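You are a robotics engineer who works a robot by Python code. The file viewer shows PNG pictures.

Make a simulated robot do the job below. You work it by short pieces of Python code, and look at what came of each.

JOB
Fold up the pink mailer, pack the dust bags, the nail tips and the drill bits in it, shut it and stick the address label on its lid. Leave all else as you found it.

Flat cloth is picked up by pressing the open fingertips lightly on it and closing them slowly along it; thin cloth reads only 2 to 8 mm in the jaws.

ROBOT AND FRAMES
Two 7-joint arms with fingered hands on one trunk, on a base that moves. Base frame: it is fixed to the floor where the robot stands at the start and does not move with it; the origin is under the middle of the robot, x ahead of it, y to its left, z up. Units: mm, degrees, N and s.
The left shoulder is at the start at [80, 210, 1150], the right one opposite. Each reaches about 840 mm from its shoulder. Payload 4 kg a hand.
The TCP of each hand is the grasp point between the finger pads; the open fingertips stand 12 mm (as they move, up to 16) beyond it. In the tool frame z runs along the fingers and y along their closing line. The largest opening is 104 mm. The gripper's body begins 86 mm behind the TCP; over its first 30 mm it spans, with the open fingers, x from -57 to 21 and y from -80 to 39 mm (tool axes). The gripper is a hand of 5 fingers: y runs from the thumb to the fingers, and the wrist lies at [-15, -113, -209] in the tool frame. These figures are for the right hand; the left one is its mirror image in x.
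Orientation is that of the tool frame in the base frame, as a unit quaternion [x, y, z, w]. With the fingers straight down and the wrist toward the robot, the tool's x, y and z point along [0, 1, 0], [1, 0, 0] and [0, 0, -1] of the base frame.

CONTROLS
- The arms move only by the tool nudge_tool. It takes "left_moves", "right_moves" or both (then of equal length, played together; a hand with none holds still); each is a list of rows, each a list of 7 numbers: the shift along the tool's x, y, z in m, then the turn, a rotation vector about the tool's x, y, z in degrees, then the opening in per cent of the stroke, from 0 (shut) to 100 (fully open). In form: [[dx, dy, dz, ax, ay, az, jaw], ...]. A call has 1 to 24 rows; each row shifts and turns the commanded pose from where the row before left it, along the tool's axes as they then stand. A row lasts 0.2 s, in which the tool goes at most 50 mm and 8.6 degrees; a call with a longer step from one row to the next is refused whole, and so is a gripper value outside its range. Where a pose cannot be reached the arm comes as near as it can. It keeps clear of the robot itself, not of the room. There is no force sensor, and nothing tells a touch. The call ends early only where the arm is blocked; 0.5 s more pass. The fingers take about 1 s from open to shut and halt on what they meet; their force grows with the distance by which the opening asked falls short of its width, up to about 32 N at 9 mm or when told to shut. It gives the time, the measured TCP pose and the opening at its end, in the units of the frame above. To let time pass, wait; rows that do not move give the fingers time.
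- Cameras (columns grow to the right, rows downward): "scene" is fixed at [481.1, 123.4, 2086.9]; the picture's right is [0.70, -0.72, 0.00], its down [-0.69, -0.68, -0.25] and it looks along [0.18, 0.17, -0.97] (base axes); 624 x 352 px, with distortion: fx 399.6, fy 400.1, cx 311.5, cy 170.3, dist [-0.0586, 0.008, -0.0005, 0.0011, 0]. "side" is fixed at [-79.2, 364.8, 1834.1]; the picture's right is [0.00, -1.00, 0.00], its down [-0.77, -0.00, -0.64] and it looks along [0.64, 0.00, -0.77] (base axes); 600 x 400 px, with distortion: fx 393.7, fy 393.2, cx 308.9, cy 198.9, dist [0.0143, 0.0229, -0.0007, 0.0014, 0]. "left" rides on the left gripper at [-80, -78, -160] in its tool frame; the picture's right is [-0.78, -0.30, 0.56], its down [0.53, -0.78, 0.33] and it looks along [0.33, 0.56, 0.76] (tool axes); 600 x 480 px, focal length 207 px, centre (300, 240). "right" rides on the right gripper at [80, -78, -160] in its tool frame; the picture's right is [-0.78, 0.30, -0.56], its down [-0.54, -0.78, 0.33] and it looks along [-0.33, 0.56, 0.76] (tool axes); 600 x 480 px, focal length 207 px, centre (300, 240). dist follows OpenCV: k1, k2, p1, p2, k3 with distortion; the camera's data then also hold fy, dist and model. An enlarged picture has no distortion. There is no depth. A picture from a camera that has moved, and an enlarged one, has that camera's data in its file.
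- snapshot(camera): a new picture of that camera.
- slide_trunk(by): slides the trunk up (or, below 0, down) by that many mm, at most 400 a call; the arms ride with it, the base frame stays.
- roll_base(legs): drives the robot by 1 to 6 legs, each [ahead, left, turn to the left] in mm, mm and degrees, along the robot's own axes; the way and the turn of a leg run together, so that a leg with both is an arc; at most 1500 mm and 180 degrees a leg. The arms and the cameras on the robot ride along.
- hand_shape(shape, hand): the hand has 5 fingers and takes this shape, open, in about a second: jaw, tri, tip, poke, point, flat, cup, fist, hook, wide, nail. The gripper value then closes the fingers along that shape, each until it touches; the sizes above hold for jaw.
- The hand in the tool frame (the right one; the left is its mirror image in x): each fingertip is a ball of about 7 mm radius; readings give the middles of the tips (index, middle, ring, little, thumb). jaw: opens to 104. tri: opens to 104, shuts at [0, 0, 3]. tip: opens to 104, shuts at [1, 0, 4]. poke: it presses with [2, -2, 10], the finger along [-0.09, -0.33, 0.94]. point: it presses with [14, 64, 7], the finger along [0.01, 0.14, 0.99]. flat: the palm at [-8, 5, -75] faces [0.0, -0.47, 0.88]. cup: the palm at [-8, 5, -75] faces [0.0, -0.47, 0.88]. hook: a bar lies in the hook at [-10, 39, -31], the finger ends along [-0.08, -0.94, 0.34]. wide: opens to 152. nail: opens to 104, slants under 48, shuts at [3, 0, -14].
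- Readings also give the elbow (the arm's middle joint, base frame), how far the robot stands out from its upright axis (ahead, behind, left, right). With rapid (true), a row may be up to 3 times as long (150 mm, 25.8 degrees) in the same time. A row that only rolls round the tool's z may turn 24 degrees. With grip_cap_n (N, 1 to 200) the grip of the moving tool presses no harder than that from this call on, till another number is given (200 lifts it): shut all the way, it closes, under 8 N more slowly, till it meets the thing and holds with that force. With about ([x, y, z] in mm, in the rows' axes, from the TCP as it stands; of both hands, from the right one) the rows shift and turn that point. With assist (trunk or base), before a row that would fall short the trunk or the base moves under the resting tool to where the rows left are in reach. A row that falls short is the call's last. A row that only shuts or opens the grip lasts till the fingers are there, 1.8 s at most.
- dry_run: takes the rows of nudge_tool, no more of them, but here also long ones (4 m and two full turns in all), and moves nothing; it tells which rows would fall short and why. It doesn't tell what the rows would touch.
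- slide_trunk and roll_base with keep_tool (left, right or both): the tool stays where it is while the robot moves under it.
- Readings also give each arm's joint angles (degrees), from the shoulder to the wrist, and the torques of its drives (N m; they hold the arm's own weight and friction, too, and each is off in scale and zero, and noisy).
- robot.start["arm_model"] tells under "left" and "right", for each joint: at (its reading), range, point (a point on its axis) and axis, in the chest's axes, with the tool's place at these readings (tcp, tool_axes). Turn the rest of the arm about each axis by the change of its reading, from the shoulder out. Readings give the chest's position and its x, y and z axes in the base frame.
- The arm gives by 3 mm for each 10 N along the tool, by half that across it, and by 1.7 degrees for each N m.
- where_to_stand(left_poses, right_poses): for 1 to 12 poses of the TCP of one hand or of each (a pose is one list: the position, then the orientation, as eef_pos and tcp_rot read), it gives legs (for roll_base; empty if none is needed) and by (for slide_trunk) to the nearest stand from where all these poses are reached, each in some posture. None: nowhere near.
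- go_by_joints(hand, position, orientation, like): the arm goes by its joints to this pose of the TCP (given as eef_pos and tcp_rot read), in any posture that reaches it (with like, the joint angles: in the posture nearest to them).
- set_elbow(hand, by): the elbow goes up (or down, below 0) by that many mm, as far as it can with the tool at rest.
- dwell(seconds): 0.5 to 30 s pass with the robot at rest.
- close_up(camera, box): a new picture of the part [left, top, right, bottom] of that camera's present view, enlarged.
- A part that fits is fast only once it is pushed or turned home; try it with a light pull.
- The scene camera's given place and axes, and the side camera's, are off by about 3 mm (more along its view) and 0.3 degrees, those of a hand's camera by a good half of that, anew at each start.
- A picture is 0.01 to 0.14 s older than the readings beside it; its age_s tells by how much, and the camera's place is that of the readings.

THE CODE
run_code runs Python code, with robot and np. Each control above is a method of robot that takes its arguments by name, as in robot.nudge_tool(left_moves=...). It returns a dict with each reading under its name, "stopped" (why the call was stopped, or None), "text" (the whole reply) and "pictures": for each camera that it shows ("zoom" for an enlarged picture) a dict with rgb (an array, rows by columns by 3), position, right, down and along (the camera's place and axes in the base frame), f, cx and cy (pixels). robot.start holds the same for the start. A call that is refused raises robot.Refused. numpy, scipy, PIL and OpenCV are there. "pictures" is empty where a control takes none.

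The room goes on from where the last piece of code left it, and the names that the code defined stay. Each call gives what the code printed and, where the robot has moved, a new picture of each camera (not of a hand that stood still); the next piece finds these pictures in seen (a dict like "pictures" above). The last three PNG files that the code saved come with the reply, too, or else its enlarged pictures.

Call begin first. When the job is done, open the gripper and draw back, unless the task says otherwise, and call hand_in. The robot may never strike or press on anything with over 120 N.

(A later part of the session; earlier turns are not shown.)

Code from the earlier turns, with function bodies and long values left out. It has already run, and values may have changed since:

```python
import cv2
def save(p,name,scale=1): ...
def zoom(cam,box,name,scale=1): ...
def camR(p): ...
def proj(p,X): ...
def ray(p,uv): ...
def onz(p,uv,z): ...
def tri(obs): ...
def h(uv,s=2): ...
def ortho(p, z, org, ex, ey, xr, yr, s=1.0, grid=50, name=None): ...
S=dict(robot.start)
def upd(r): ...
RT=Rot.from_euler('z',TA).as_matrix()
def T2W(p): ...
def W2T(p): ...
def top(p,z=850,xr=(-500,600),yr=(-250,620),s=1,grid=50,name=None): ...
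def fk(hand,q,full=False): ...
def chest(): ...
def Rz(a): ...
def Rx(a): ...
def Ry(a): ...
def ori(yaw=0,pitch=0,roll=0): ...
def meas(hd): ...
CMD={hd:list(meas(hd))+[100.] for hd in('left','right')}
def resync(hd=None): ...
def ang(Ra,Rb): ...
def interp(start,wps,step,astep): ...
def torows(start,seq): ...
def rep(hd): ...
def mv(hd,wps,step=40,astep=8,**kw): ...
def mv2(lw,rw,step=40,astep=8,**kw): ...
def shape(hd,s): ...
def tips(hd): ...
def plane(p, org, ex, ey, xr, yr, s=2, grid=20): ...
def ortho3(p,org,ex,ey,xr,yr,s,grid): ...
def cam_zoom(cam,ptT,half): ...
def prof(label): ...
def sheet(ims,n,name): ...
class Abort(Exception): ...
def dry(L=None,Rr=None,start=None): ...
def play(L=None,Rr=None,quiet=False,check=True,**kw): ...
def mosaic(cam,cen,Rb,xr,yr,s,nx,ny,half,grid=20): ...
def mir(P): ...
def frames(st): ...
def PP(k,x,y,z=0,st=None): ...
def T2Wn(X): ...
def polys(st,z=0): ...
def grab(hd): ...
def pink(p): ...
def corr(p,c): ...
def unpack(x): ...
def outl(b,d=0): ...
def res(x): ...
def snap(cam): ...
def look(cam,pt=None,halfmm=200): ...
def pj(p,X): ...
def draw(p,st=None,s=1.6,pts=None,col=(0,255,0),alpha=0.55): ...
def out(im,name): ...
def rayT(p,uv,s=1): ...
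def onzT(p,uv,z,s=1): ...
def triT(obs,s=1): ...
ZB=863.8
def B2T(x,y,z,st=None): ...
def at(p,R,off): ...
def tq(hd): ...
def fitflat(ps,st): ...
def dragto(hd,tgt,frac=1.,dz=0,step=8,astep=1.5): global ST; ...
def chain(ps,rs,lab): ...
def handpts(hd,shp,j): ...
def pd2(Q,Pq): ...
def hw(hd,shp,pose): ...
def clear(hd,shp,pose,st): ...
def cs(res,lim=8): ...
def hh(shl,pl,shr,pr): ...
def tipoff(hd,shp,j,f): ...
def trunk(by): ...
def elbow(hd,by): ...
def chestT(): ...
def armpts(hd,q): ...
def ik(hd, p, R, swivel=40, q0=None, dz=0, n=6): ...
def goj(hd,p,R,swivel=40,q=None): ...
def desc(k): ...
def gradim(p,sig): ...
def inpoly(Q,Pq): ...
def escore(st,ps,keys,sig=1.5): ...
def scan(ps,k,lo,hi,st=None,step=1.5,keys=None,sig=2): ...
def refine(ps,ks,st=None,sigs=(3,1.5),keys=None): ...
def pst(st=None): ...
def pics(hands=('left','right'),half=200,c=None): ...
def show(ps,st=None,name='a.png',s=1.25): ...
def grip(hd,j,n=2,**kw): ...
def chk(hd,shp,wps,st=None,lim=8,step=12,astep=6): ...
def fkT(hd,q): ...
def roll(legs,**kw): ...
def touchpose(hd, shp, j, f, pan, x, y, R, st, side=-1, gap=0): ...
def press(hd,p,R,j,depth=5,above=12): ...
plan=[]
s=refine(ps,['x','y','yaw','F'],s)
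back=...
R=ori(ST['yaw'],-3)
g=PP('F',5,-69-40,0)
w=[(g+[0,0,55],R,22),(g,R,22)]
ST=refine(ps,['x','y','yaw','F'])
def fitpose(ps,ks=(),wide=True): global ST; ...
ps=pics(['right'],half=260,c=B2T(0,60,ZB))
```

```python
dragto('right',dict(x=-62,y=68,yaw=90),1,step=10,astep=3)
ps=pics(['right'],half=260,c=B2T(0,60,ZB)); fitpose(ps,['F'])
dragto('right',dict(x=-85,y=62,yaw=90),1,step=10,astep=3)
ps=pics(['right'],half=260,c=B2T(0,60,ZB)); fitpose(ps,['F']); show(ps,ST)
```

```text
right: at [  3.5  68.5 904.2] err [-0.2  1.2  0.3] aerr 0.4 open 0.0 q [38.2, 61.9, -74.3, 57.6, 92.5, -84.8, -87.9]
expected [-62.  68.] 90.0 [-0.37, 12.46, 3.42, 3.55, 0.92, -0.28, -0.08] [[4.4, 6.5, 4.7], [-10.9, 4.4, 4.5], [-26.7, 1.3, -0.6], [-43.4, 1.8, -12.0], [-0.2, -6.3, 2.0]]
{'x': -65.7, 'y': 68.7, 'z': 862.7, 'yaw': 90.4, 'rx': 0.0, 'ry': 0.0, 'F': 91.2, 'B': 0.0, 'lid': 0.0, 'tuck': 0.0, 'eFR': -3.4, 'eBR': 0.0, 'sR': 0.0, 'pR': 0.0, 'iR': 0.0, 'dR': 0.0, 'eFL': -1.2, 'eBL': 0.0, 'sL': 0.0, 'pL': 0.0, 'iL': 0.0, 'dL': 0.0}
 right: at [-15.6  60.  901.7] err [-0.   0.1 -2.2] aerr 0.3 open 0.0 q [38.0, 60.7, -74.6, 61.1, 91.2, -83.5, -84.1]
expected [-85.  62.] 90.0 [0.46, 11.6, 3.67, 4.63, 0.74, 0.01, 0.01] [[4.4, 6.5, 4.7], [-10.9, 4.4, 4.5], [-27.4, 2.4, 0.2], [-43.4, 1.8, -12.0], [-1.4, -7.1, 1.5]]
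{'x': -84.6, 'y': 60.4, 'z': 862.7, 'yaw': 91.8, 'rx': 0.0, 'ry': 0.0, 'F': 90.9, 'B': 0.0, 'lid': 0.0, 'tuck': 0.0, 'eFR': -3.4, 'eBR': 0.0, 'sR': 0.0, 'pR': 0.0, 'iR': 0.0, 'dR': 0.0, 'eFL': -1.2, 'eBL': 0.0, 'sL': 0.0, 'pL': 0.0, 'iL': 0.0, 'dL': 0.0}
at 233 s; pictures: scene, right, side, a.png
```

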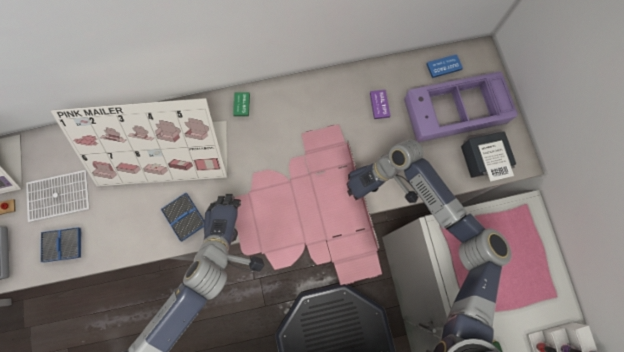

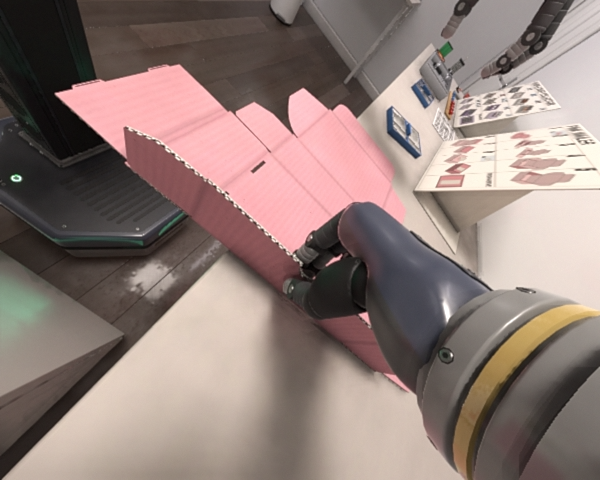

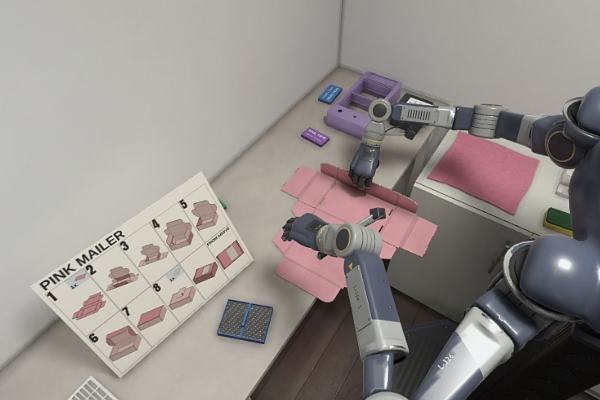

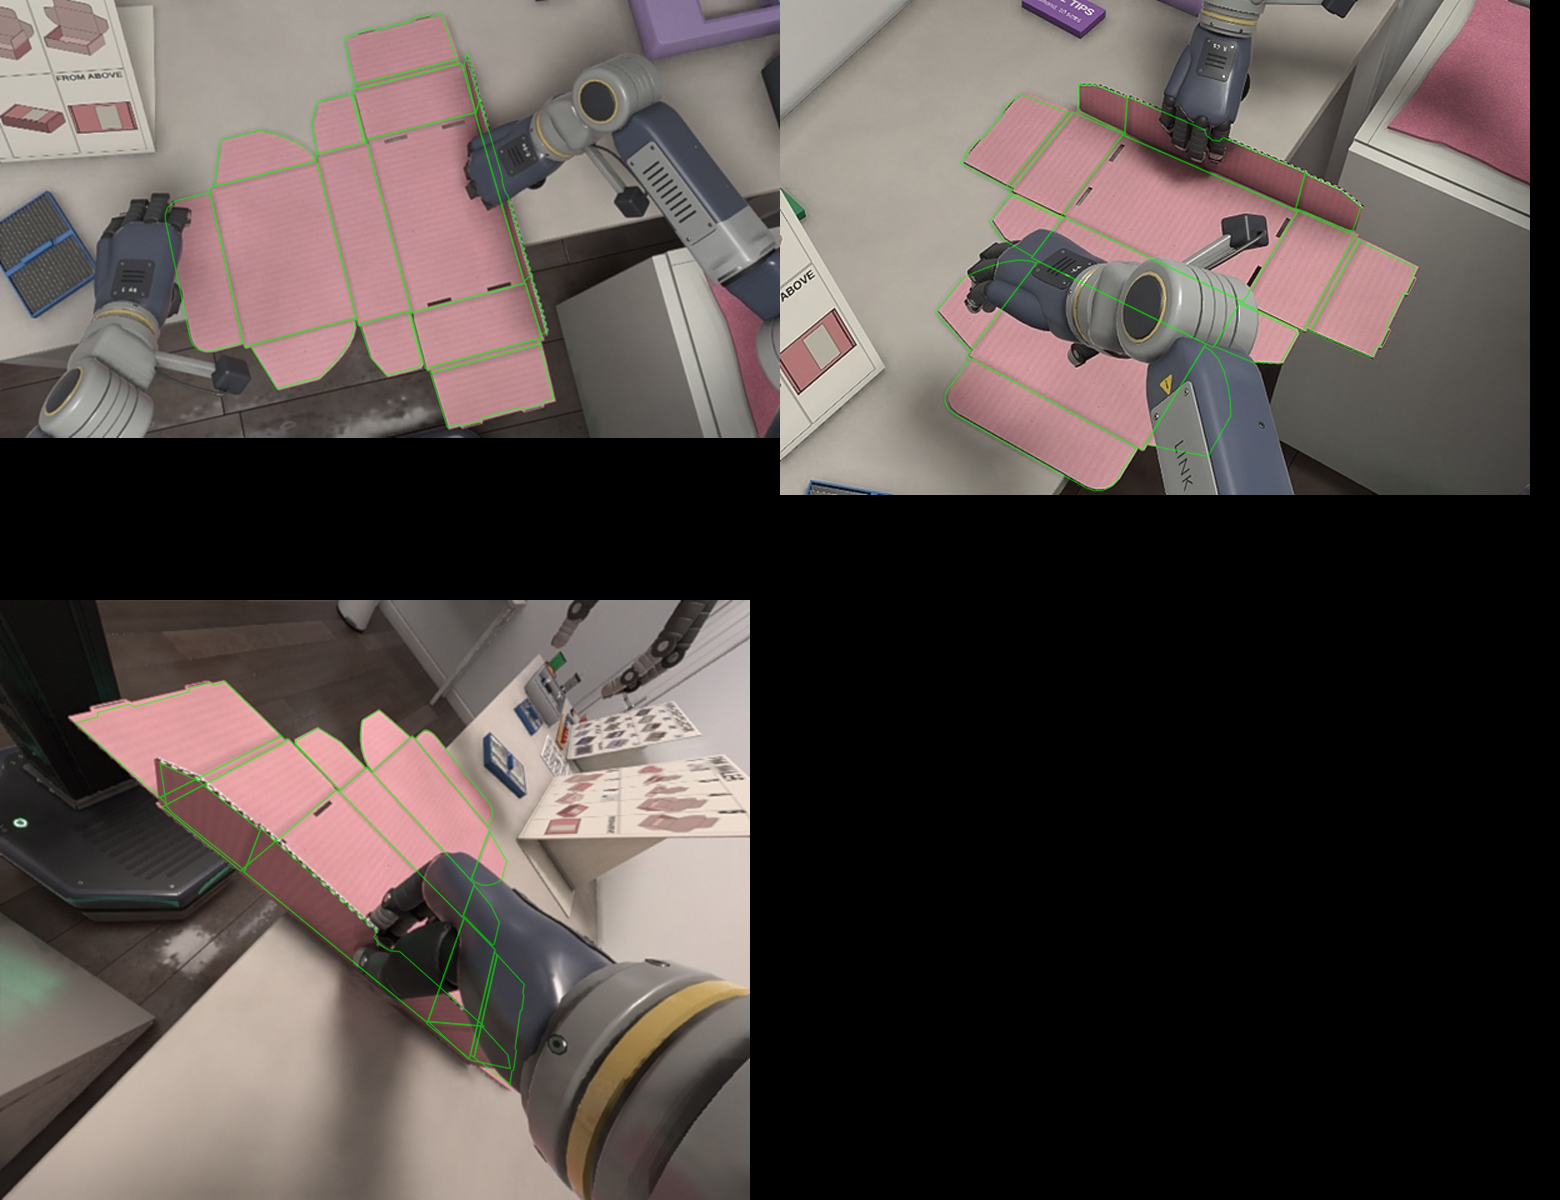

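```python
grip('right',25,grip_cap_n=200); mv('right',[(CMD['right'][0]+[0,0,75],)],step=20)
shape('left','point'); print(tipoff('left','point',100,1))
ps=pics(['right','left'],half=260,c=B2T(0,60,ZB)); fitpose(ps,['F'],False)
def panR(pan,st,spin,tilt,sgn=1):
    Rp=frames(st)[pan][0]; ex,ey,ez=Rp.T; s_=np.radians(spin); t=np.radians(tilt)
    z0=np.cos(s_)*ex*sgn-np.sin(s_)*ey; z=np.cos(t)*z0+np.sin(t)*ez; y=-np.sin(t)*z0+np.cos(t)*ez
    return np.array([np.cross(y,z),y,z]).T
hold=(B2T(2,5,874.5),ori(50),70)
plan=[]
for a,x_,spin,tilt in[(-9,-80,10,3),(0,-80,10,5),(12,-80,12,8),(25,-80,22,8),(40,-70,40,8),(55,-50,58,10),(70,-30,72,14),(85,-15,80,20),(95,-10,80,25)]:
    st=dict(ST,B=a); pose=touchpose('left','point',100,1,'lid',x_,148,panR('lid',st,spin,tilt),st); plan.append(pose); st['B']=max(a,0)
    q,e,sw=ik('left',pose[0],pose[1],35,n=3)
    print(a,pose[0],cs(clear('left','point',pose,st),12),'|',cs(clear('right','jaw',hold,st),15),hh('point',pose,'jaw',hold),q.round(),round(e),round(sw))
```

```text
right opening 26.2 [[5.4, 19.9, 4.2], [-11.2, 20.1, 4.1], [-29.0, 20.5, 0.8], [-42.8, 22.9, -11.7], [0.3, -21.1, 2.9]]
 right: at [-16.1  60.8 978.1] err [-0.5  0.8 -0.8] aerr 0.4 open 26.2 q [38.8, 67.0, -70.9, 66.8, 94.6, -89.5, -76.9]
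left point [[-13.6, 64.2, -0.9], [9.6, -8.3, -52.2], [25.3, -10.3, -60.7], [36.9, -10.1, -60.5], [-19.3, 33.4, -26.9]]
[-14.   62.5   0. ]
{'x': -84.9, 'y': 60.6, 'z': 862.7, 'yaw': 91.9, 'rx': 0.0, 'ry': 0.0, 'F': 89.9, 'B': 0.0, 'lid': 0.0, 'tuck': 0.0, 'eFR': -3.4, 'eBR': 0.0, 'sR': 0.0, 'pR': 0.0, 'iR': 0.0, 'dR': 0.0, 'eFL': -1.2, 'eBL': 0.0, 'sL': 0.0, 'pL': 0.0, 'iL': 0.0, 'dL': 0.0}
-9 [-231.4  -18.6  778.4]  | base:0(middle+) table:3(middle) hands 138 index/index [ 103.  -20.  -60.   23.  129.  -97. -168.] 48 -86
0 [-243.3  -16.9  792.1] lid:-0(index-) dL:0(index-) B:9(index-) | base:0(middle+) table:3(middle) hands 138 index/index [ -25.   16.  -65.    6. -104. -108.  168.] 26 57
12 [-255.1  -13.6  812.9] lid:-0(index-) dL:1(index-) B:9(index-) | base:0(middle+) table:3(middle) hands 136 index/index [ -13.   15.  -41.    6. -148. -109.  163.] 10 35
25 [-261.7  -12.   836.6] lid:-0(index-) dL:1(index-) B:9(index-) | base:0(middle+) table:3(middle) hands 131 index/index [ 64.  11. -97.  36.   2.  88. -16.] 0 35
40 [-261.6    0.4  863. ] lid:0(index-) dL:6(index-) B:9(index-) | base:0(middle+) table:3(middle) hands 115 index/index [  93.   18. -110.   62.  -32.   65.   13.] 0 35
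55 [-254.3   22.6  885.9] lid:-0(index-) B:9(index-) | base:0(middle+) table:3(middle) hands 91 index/index [ 72.  25. -88.  73. -59.  59.  49.] 0 37
70 [-241.8   43.4  903.9] lid:-0(index-) B:9(index-) | base:0(middle+) table:3(middle) hands 64 index/index [  47.   29.  -60.   73.   97.  -68. -103.] 0 31
85 [-225.9   58.4  917. ] lid:0(index-) B:9(index-) | base:0(middle+) table:3(middle) hands 39 index/index [ 37.  40. -60.  70.  93. -69. -87.] 0 38
95 [-214.    64.7  923.5] lid:-0(index-) B:9(index-) | base:0(middle+) table:3(middle) B:9(index+) lid:10(index+) hands 25 index/index [ 31.  41. -55.  70.  85. -71. -81.] 0 36
at 237 s; pictures: scene, right, left, side, 401_zoom.png, 402_zoom.png
```

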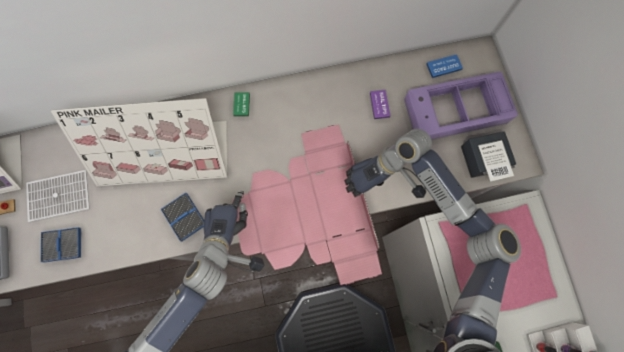

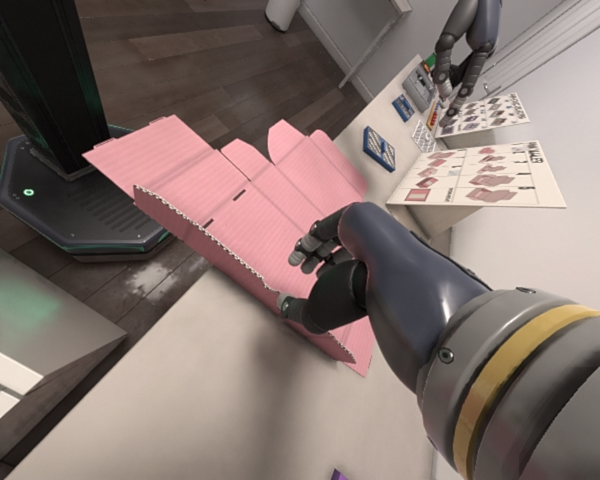

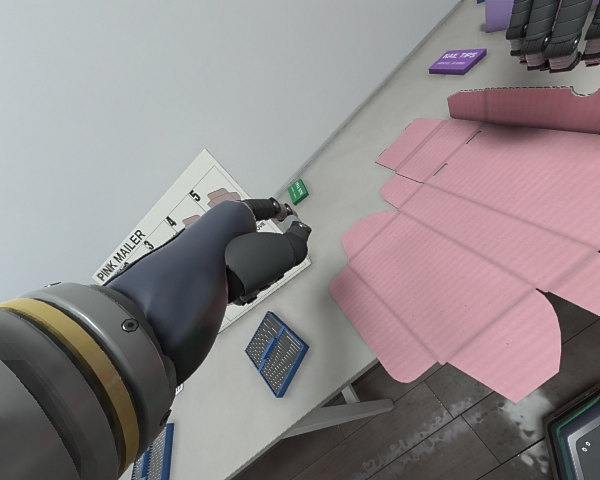

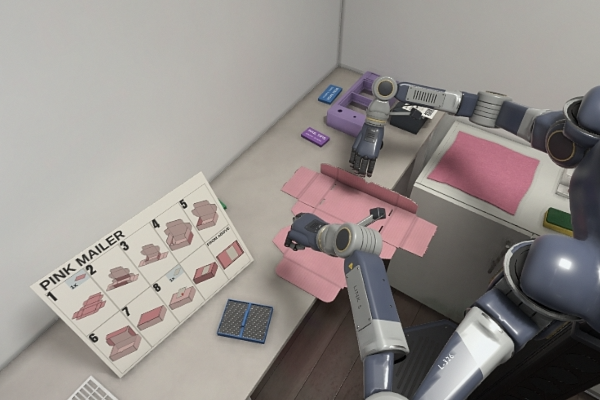

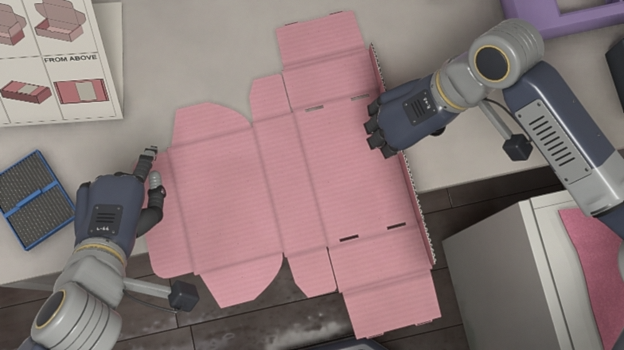

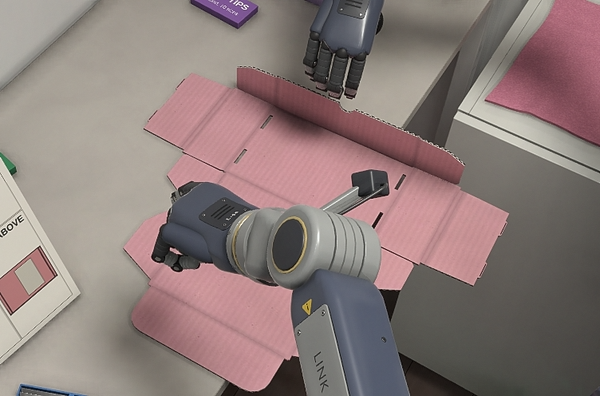

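```python
mv2([([-400,0,1130],ori(-10,25))],[(hold[0]+[20,0,230],hold[1],70)],step=30)
trunk(-130)
q0=[60,10,-70,70,10,80,-10]
for pose in plan:
    q0,e,sw=ik('left',pose[0],pose[1],35,q0=q0,n=1); print(q0.round(),round(e),round(sw),armpts('left',q0)[1:].ravel())
print(W2T(S['left_elbow']),W2T(S['right_elbow']))
```

```text
left: at [-399.9    1.6 1128.7] err [ 0.1  1.6 -1.3] aerr 0.4 open 96.2 q [81.7, 81.1, -85.9, 133.3, 41.1, -54.1, 52.7]
 right: at [ -70.9   62.9 1104.2] err [-0.9  0.5 -0.3] aerr 0.2 open 72.0 q [43.2, 75.8, -67.0, 94.5, 79.0, -76.2, -3.8]
 left: at [-399.1    1.9  999.7] err [ 0.9  1.9 -0.3] aerr 0.4 open 96.2 q [81.7, 81.4, -85.7, 133.2, 41.5, -54.0, 52.6]
 right: at [-70.3  63.5 974.6] err [-0.3  1.   0.1] aerr 0.1 open 72.0 q [43.3, 76.4, -67.4, 94.4, 79.5, -75.8, -3.7]
[ 103.   -1. -143.   46.   28.   92.  -16.] 0 -1 [-402.6 -394.6  840.5 -255.  -216.9  647.9]
[  56.   15. -120.   53.   49.   94.  -31.] 0 35 [-473.9 -346.6  853.  -286.3 -211.4  660.9]
[  83.   18. -133.   62.   32.   82.  -31.] 0 35 [-497.5 -382.1  858.8 -331.8 -200.4  685.9]
[ 103.   25. -138.   78.    9.   62.  -18.] 0 40 [-525.3 -425.1  874.6 -393.4 -188.3  744.6]
[ 103.   27. -119.   92.  -35.   47.   29.] 0 39 [-530.5 -430.5  878.2 -451.  -142.9  841.1]
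[ 73.  29. -82.  94. -70.  56.  76.] 0 35 [-536.3 -357.2  877.4 -467.8  -70.6  937. ]
[ 47.  39. -59.  88. -83.  69. 100.] 0 35 [-539.2 -269.7  902.3 -450.1   -3.5 1010.2]
[ 33.  48. -49.  82. -90.  77. 113.] 0 35 [-523.8 -210.1  929.8 -416.7   39.5 1058.9]
[ 28.  51. -47.  80. -94.  80. 116.] 0 35 [-511.9 -188.4  941.8 -391.7   49.  1081.8]
[-692.2 -358.5 1094.8] [ 237.7 -179.5 1064.4]
at 242 s; pictures: scene, right, left, side
```

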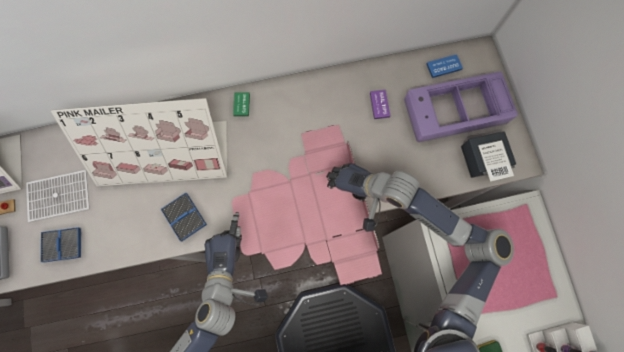

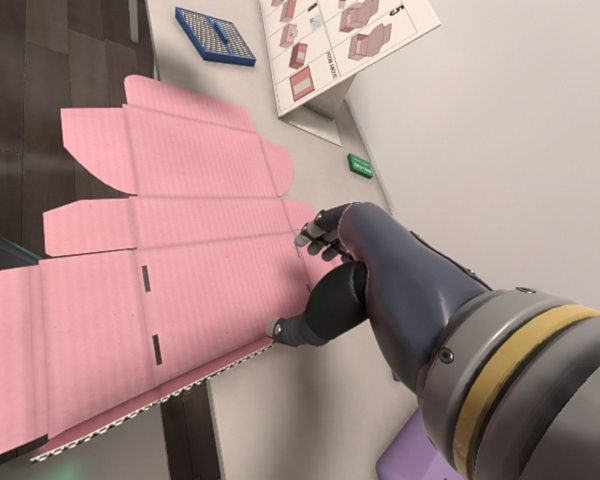

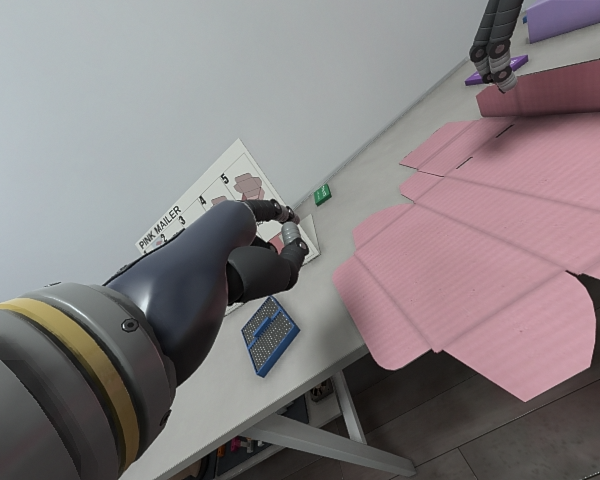

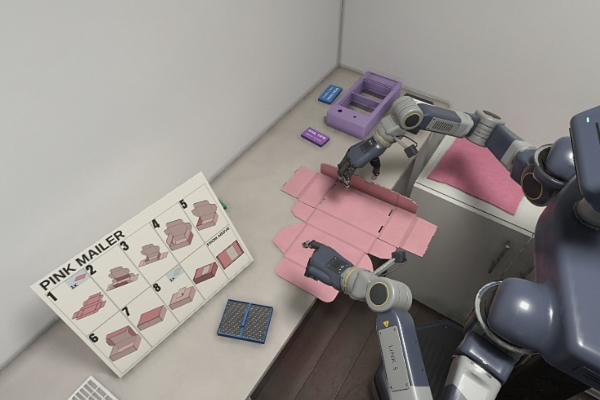

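```python
mv2([([-400,80,1000],ori(-10,25))],[(hold[0]+[0,80,130],hold[1],70)],step=30)
roll([[-80,0,0]])
mv('right',[(hold[0]+[0,0,90],hold[1],70)]); print(W2T(S['right_elbow']))
chk('right','jaw',[hold],lim=15); press('right',*hold,depth=6); print(W2T(S['right_elbow']))
pre=(plan[0][0]+[-20,-95,-5],plan[0][1],100)
appr=[([-400,-110,950],ori(-10,45)),([-300,-130,820],ori(-10,80)),pre,plan[0]]
chk('left','point',appr,lim=25)
q0=[60,10,-70,70,10,80,-10]
for pose in [pre]+plan:
    q0,e,sw=ik('left',pose[0],pose[1],35,q0=q0,n=1); print(q0.round(),round(e),round(sw),armpts('left',q0)[1:].ravel())
print(dry(L=interp(CMD['left'],appr+plan,80,20)))
```

```text
left: at [-400.8   81.   998.7] err [-0.8  1.  -1.3] aerr 0.4 open 96.2 q [69.2, 82.5, -84.9, 117.1, 42.5, -50.7, 50.3]
 right: at [ -91.3  143.  1003.7] err [-1.3  0.6 -0.8] aerr 0.0 open 72.0 q [30.1, 82.8, -63.7, 72.3, 81.7, -75.9, -11.7]
base [-182.1 -536.2    0. ] 0.7000000000000028
 right: at [-90.2  62.  965.5] err [-0.2 -0.4  1. ] aerr 0.1 open 72.0 q [31.0, 78.1, -65.6, 73.8, 78.7, -72.9, -12.5]
[ 193.1 -213.4 1071. ]
right path clear: base:0(middle+) table:3(middle)
 right: at [-92.8  62.8 874.9] err [-2.8  0.4  6.4] aerr 0.5 open 72.3 q [32.5, 68.3, -71.9, 73.1, 73.6, -63.3, -16.5]
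dtorque [ 0.5 -2.5 -2.1 -1.  -0.2 -0.8 -0. ] [871.8 871.1 875.5 888.1 871.3]
[ 193.6 -230.9 1023.2]
left path clear: lid:12(index-) dL:12(index-) table:15(index) B:16(index-) eBL:19(index-)
[-103.   -6.   53.   47.   39.   96.  -18.] 0 13 [-435.2 -467.7  844.2 -275.  -311.9  642.9]
[ -1.  19. -61.  31.  55.  95. -15.] 0 35 [-407.3 -373.5  854.4 -255.  -216.8  647.9]
[ 17.  17. -73.  39.  44.  89. -21.] 0 35 [-434.7 -388.7  853.  -286.3 -211.3  660.9]
[ 42.  17. -87.  49.  29.  79. -23.] 0 35 [-464.  -411.6  854.1 -331.7 -200.3  685.9]
[  71.   19. -100.   66.    4.   60.   -9.] 0 35 [-494.3 -447.2  859.4 -393.4 -188.2  744.6]
[ 69.  25. -85.  78. -37.  49.  34.] 0 35 [-515.  -435.4  868.8 -451.  -142.9  841.2]
[ 48.  36. -60.  76. -66.  58.  72.] 0 35 [-527.9 -361.8  893.  -467.8  -70.5  937. ]
[ 32.  49. -47.  66. -79.  70.  92.] 0 35 [-518.4 -285.9  933.1 -450.1   -3.4 1010.2]
[ 21.  58. -42.  57. -87.  78. 102.] 0 35 [-494.8 -237.   970.3 -416.7   39.6 1058.9]
[ 17.  61. -40.  55. -92.  80. 104.] 0 35 [-480.9 -221.1  984.5 -391.7   49.1 1081.8]
[]
at 248 s; pictures: scene, right, side
```

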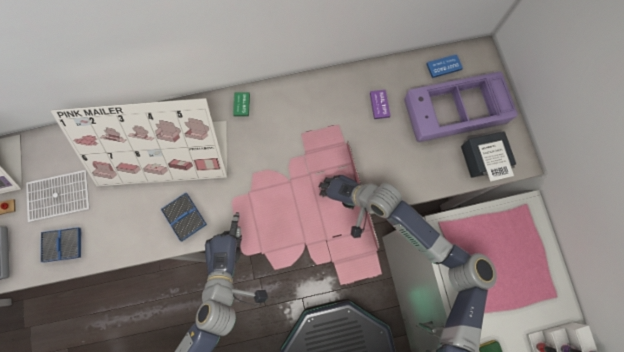

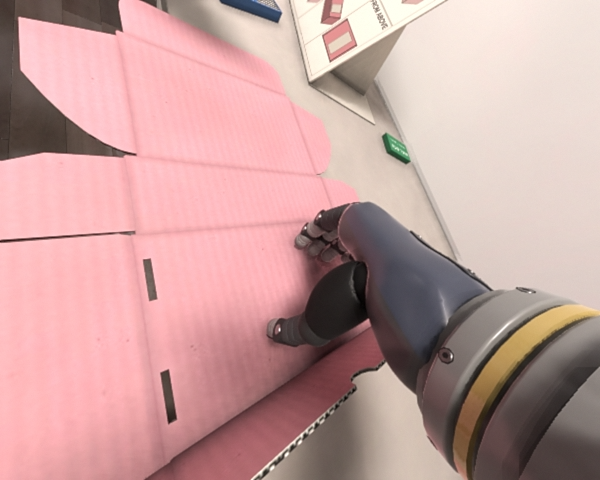

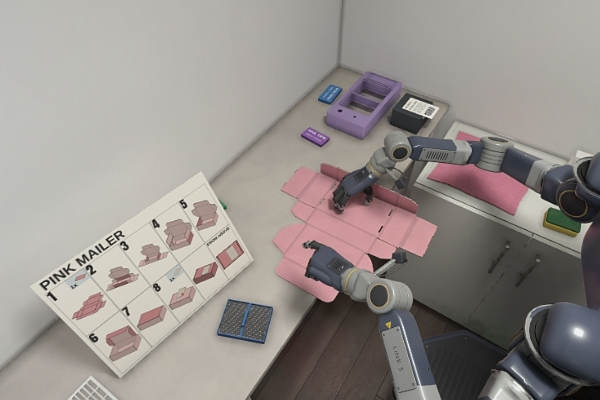

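```python
mv('left',appr[:3],step=30); print(W2T(S['left_elbow']),tips('left')[0])
mv('left',appr[3:],step=15); print(tips('left')[0],dry(L=interp(CMD['left'],plan[1:],30,8)))
mv('left',plan[1:5],step=8,astep=4); print(W2T(S['left_elbow']),tips('left')[0],S['left_fingertips'][0])
ps=pics(['right','left'],half=260,c=B2T(0,60,ZB+50)); ST['B']=scan(ps,'B',10,55); ST=refine(ps,['x','y','yaw','B','lid']); pst(); show(ps,ST)
```

```text
left: at [-251.7 -114.4  774.1] err [-0.2 -0.7  0.7] aerr 0.1 open 96.2 q [-66.3, -3.7, 23.4, 48.2, 31.7, 93.7, -15.6]
[-422.4 -485.   842.1] [-248.6 -120.2  836.9]
 left: at [-231.8  -19.6  779.8] err [-0.3 -1.   1.4] aerr 0.1 open 96.2 q [-47.3, 14.4, 31.4, 32.5, 6.9, 88.2, -4.5]
[-228.7  -25.5  842.6] []
 left: at [-262.7    0.3  862.6] err [-1.1 -0.1 -0.4] aerr 0.6 open 0.1 q [-19.9, 9.3, 35.7, 78.7, -79.0, 71.7, 50.0]
[-371.9 -436.1  842.6] [-218.   -14.   906.8] [-13.6, 63.0, 0.2]
{'x': -81.7, 'y': 61.5, 'z': 862.7, 'yaw': 92.2, 'rx': 0.0, 'ry': 0.0, 'F': 89.9, 'B': 42.3, 'lid': -2.2, 'tuck': 0.0, 'eFR': -3.4, 'eBR': 0.0, 'sR': 0.0, 'pR': 0.0, 'iR': 0.0, 'dR': 0.0, 'eFL': -1.2, 'eBL': 0.0, 'sL': 0.0, 'pL': 0.0, 'iL': 0.0, 'dL': 0.0}
at 261 s; pictures: scene, left, side, a.png
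```

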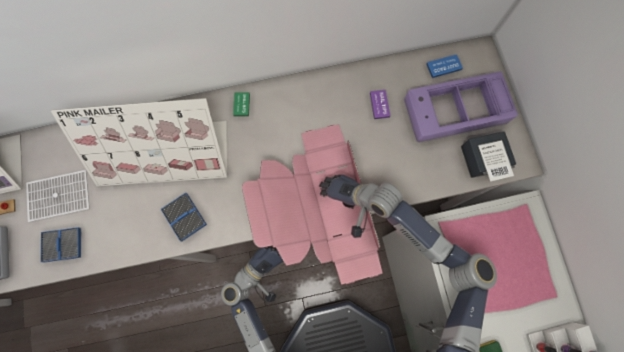

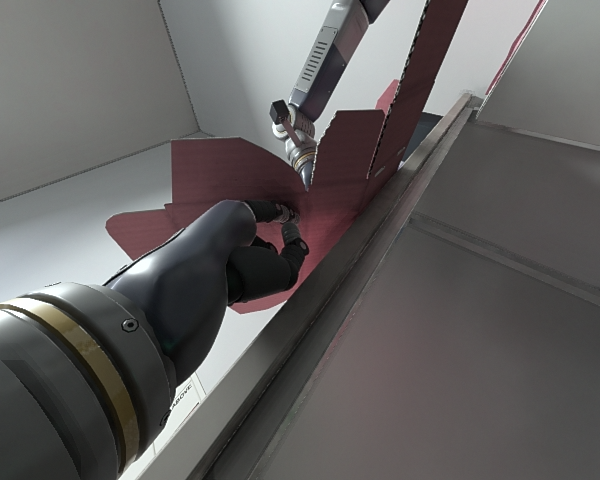

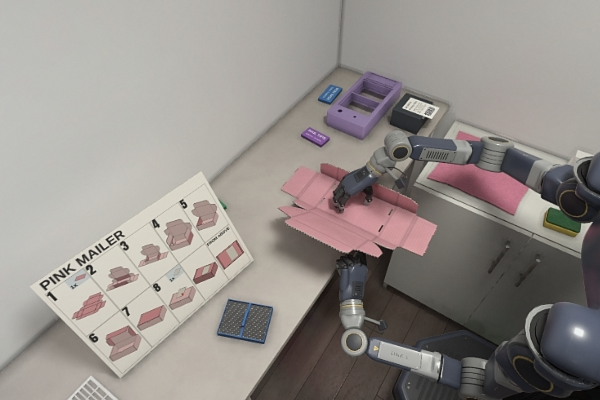

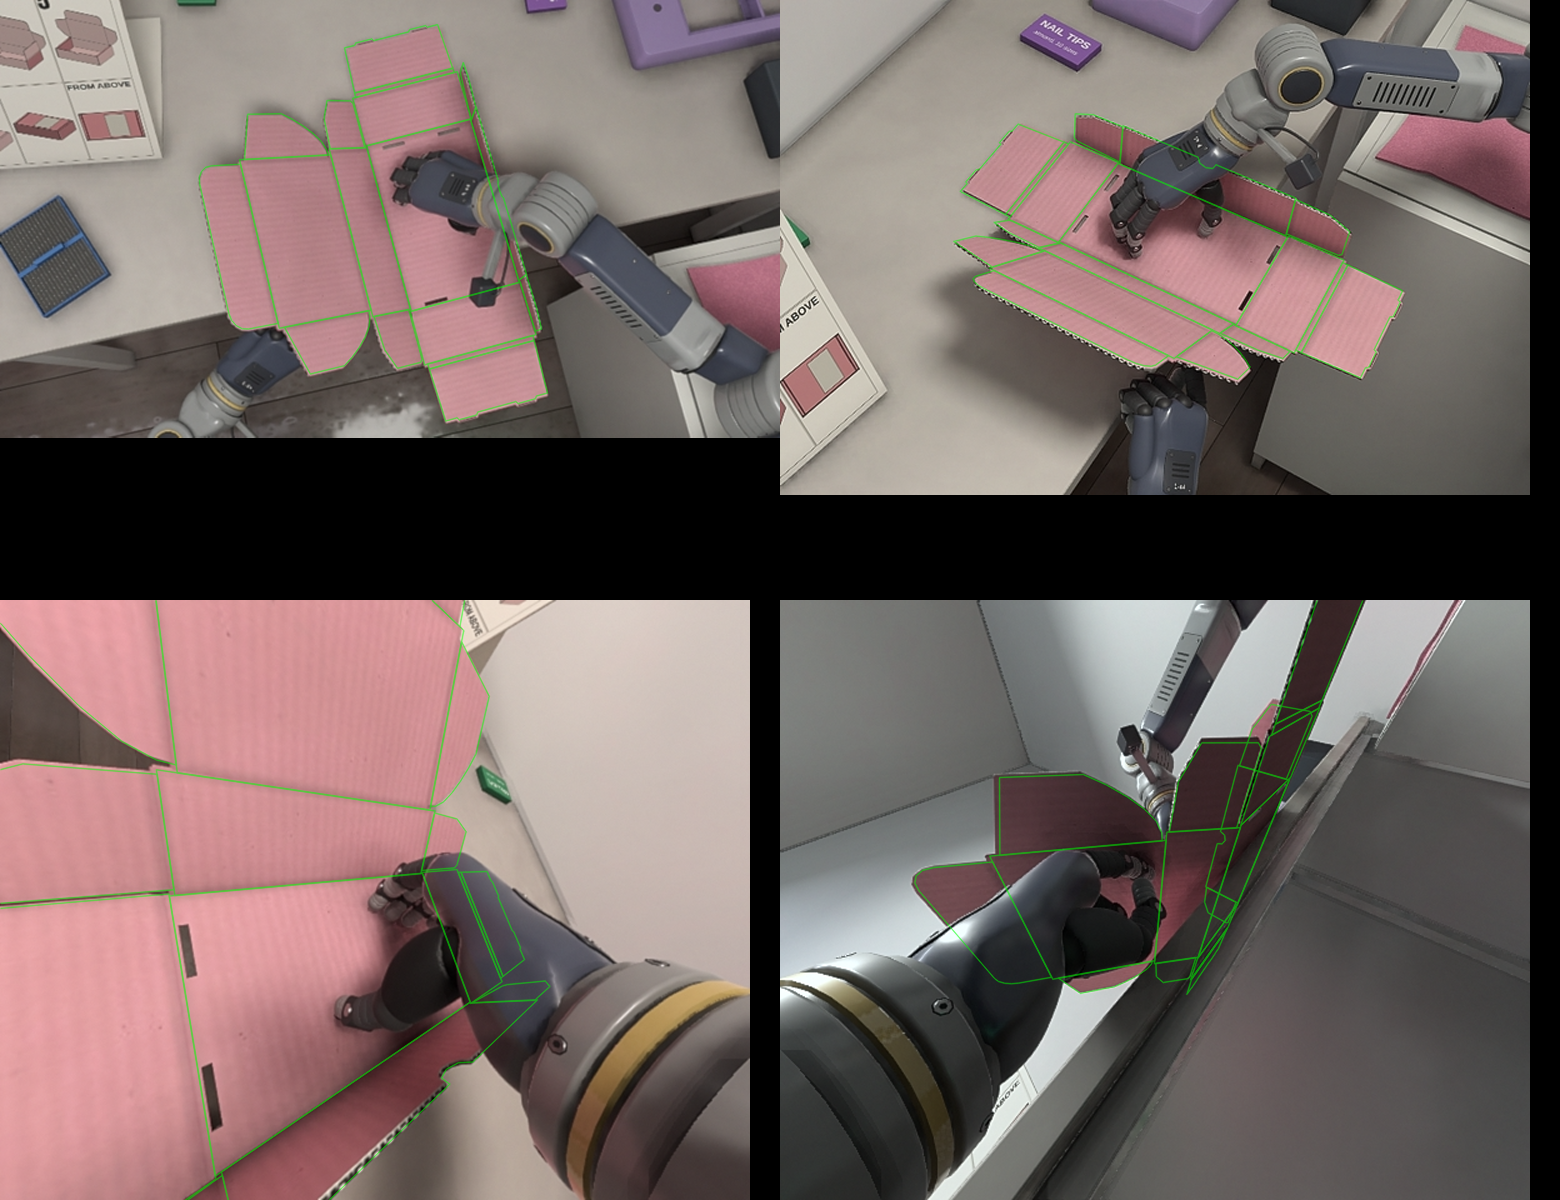

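```python
plan=[]
for a,x_,spin,tilt in[(55,-50,58,10),(70,-30,72,14),(85,-15,80,20),(95,-10,80,25)]:
    st=dict(ST,B=a,lid=0); plan.append(touchpose('left','point',100,1,'lid',x_,148,panR('lid',st,spin,tilt),st))
mv('left',plan[:2],step=8,astep=4); print(W2T(S['left_elbow']))
mv('left',plan[2:],step=7,astep=4); print(W2T(S['left_elbow']),tips('left')[0],S['left_fingertips'][0])
ps=pics(['right','left'],half=260,c=B2T(0,60,ZB+80)); ST['B']=scan(ps,'B',70,110); ST=refine(ps,['x','y','yaw','B','lid']); pst(); show(ps,ST)
```

```text
left: at [-239.5   44.2  904.8] err [-1.   0.6  0.9] aerr 0.3 open 0.1 q [-6.6, 41.8, 22.8, 68.4, -121.8, 96.9, 88.3]
[-364.  -273.3  902.8]
 left: at [-211.2   63.3  925.1] err [-0.5 -1.8  1.6] aerr 0.3 open 96.2 q [-7.7, 55.8, 14.6, 56.9, -134.1, 99.8, 97.3]
[-357.1 -225.4  957.7] [-152.4   47.   944.2] [-14.1, 62.4, -0.5]
{'x': -80.3, 'y': 61.1, 'z': 862.7, 'yaw': 92.0, 'rx': 0.0, 'ry': 0.0, 'F': 89.9, 'B': 88.2, 'lid': -1.5, 'tuck': 0.0, 'eFR': -3.4, 'eBR': 0.0, 'sR': 0.0, 'pR': 0.0, 'iR': 0.0, 'dR': 0.0, 'eFL': -1.2, 'eBL': 0.0, 'sL': 0.0, 'pL': 0.0, 'iL': 0.0, 'dL': 0.0}
at 265 s; pictures: scene, left, side, a.png
```

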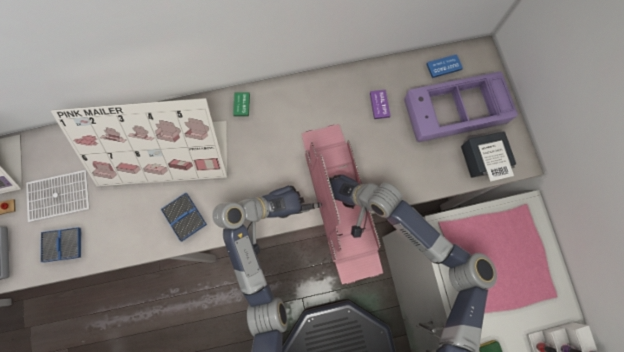

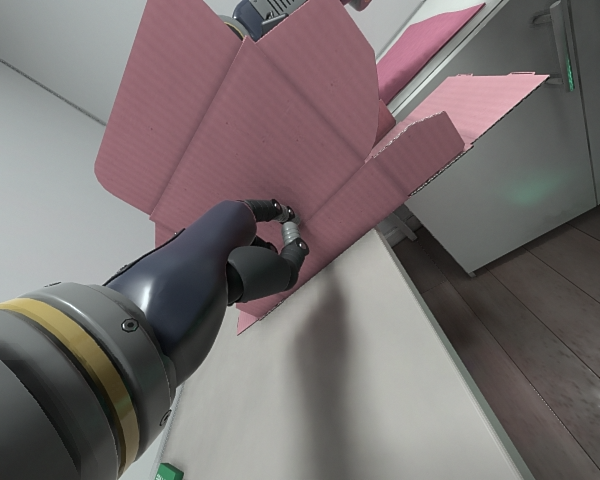

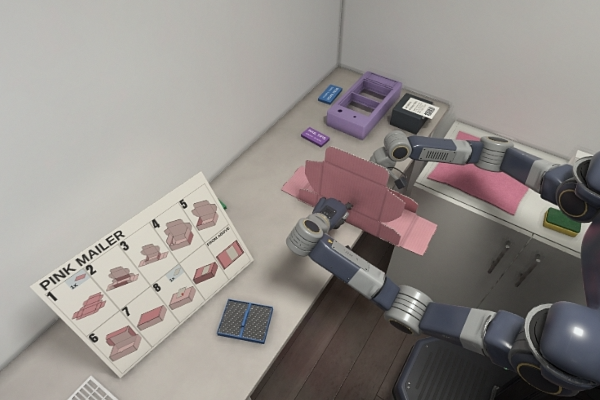

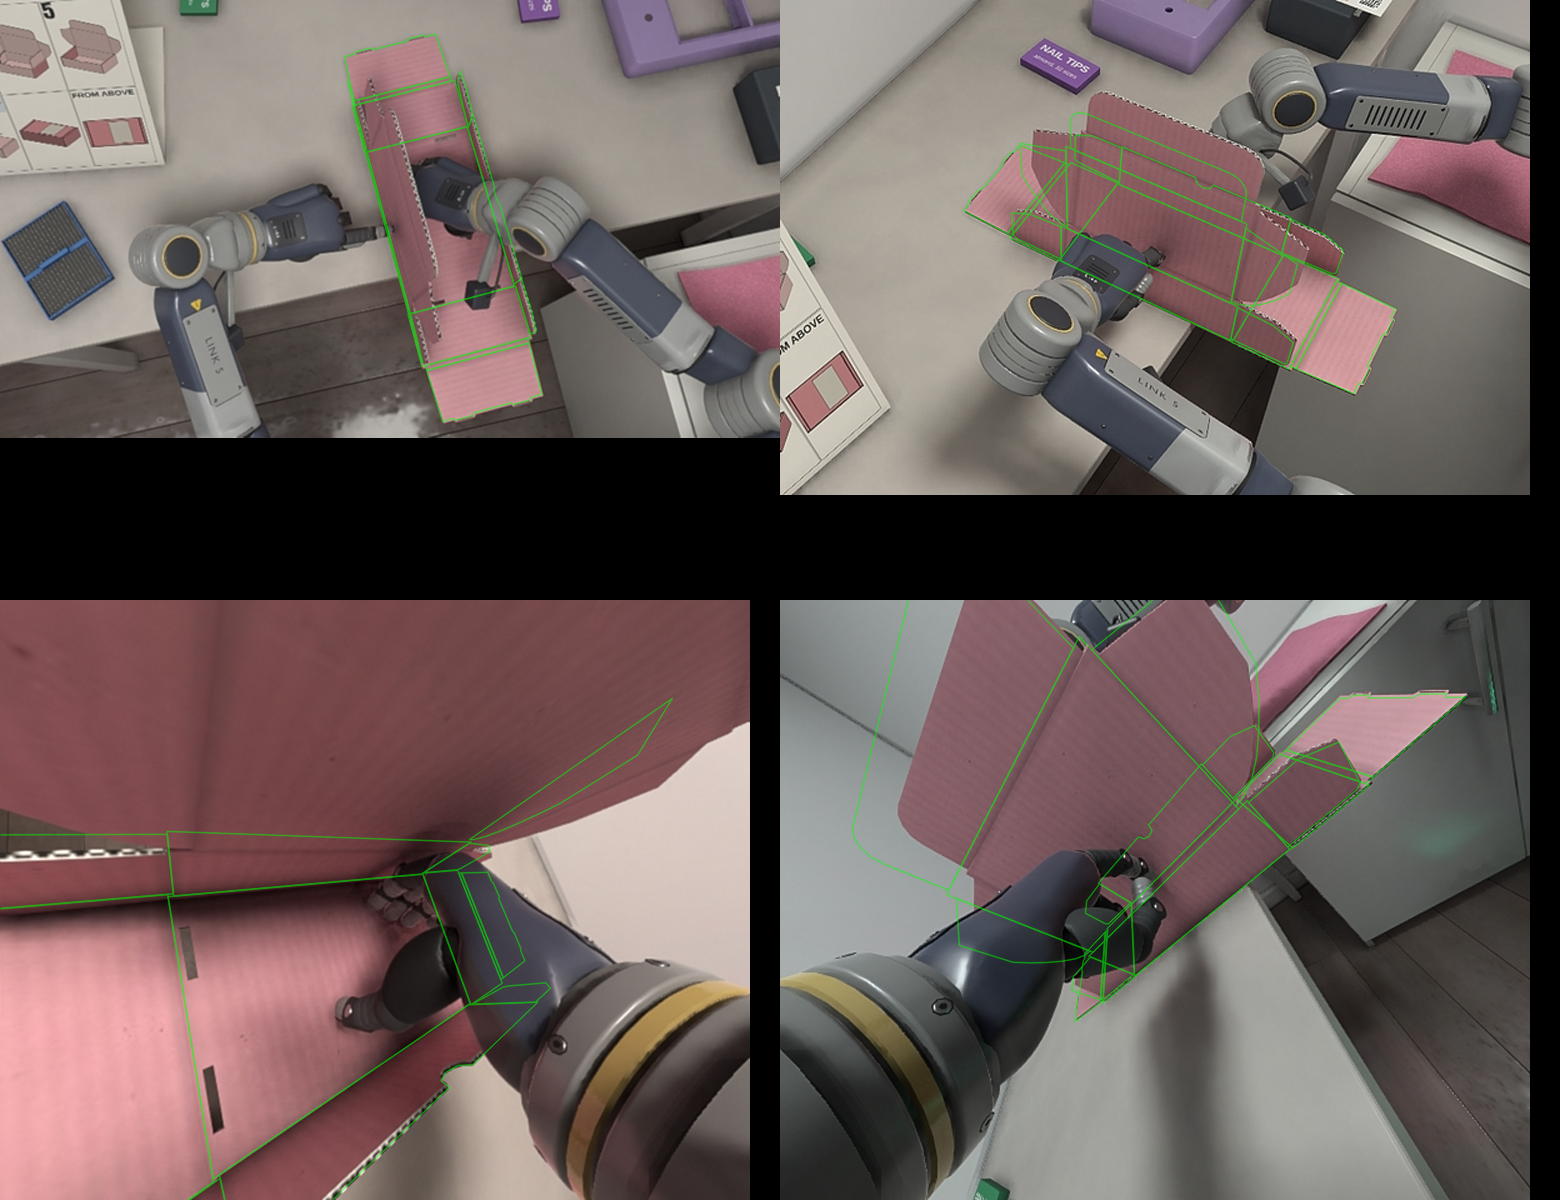

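```python
def silw(p):
    if '_w' not in p:
        a=np.log(p['rgb'].astype(np.float32)+20); rg=a[...,0]-a[...,1]; bg=a[...,2]-a[...,1]
        p['_w']=np.where((rg>0.17)&(bg>-0.03)&(bg<0.75*rg),1.,-0.6).astype(np.float32)
    return p['_w']
def silscore(st,ps):
    Pq=polys(st); tot=0
    for p in ps:
        w=silw(p); m=np.zeros(w.shape,np.uint8); al=RT.T@np.array(p['along']); o=W2T(p['position'])
        for k,X in Pq.items():
            d=(X-o)@al-15
            if d.max()<=0: continue
            if d.min()<0:
                Y=[]
                for i in range(len(X)):
                    j=(i+1)%len(X)
                    if d[i]>=0: Y.append(X[i])
                    if d[i]*d[j]<0: Y.append(X[i]+(X[j]-X[i])*d[i]/(d[i]-d[j]))
                X=np.array(Y)
            cv2.fillPoly(m,[np.round(pj(p,X)*16).astype(np.int32)],255,cv2.LINE_AA,4)
        tot+=float((w*m).sum())/255*(1 if p['f']>500 else 0.35)
    return tot/14
_es=escore if '_es' not in globals() else _es
def escore(st,ps,keys,sig=1.5): return _es(st,ps,keys,sig)+silscore(st,ps)
import time; t0=time.time()
ST['B']=scan(ps,'B',70,115); ST=refine(ps,['B','lid']); pst(); print(time.time()-t0)
back=[touchpose('left','point',100,1,'lid',-10,148,panR('lid',dict(ST,B=a,lid=0),80,t),dict(ST,B=a,lid=0)) for a,t in((85,20),(70,14),(55,10),(44,6))]
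chk('left','point',back,st=dict(ST,B=110),lim=15)
mv('left',back,step=8,astep=4)
ps=pics(['right','left'],half=260,c=B2T(0,60,ZB+80)); ST['lid']=0; ST['B']=scan(ps,'B',30,90); ST=refine(ps,['x','y','yaw','B','lid']); pst(); show(ps,ST); print(cs(clear('left','point',CMD['left'],ST),25))
```

```text
{'x': -80.3, 'y': 61.1, 'z': 862.7, 'yaw': 92.0, 'rx': 0.0, 'ry': 0.0, 'F': 89.9, 'B': 96.7, 'lid': -1.0, 'tuck': 0.0, 'eFR': -3.4, 'eBR': 0.0, 'sR': 0.0, 'pR': 0.0, 'iR': 0.0, 'dR': 0.0, 'eFL': -1.2, 'eBL': 0.0, 'sL': 0.0, 'pL': 0.0, 'iL': 0.0, 'dL': 0.0}
2.937493324279785
left path clear: filter:-25(wrist) table:-10(wrist)
 left: at [-251.8   58.3  864.2] err [ 0.4 -1.6  0.1] aerr 0.2 open 0.0 q [-0.7, 46.7, 30.5, 40.1, -113.5, 99.3, 75.7]
{'x': -80.2, 'y': 61.0, 'z': 862.7, 'yaw': 92.1, 'rx': 0.0, 'ry': 0.0, 'F': 89.9, 'B': 55.3, 'lid': -0.5, 'tuck': 0.0, 'eFR': -3.4, 'eBR': 0.0, 'sR': 0.0, 'pR': 0.0, 'iR': 0.0, 'dR': 0.0, 'eFL': -1.2, 'eBL': 0.0, 'sL': 0.0, 'pL': 0.0, 'iL': 0.0, 'dL': 0.0}
filter:-25(wrist) table:-10(wrist) lid:15(index-) B:18(index-)
at 268 s; pictures: scene, left, side, a.png
```

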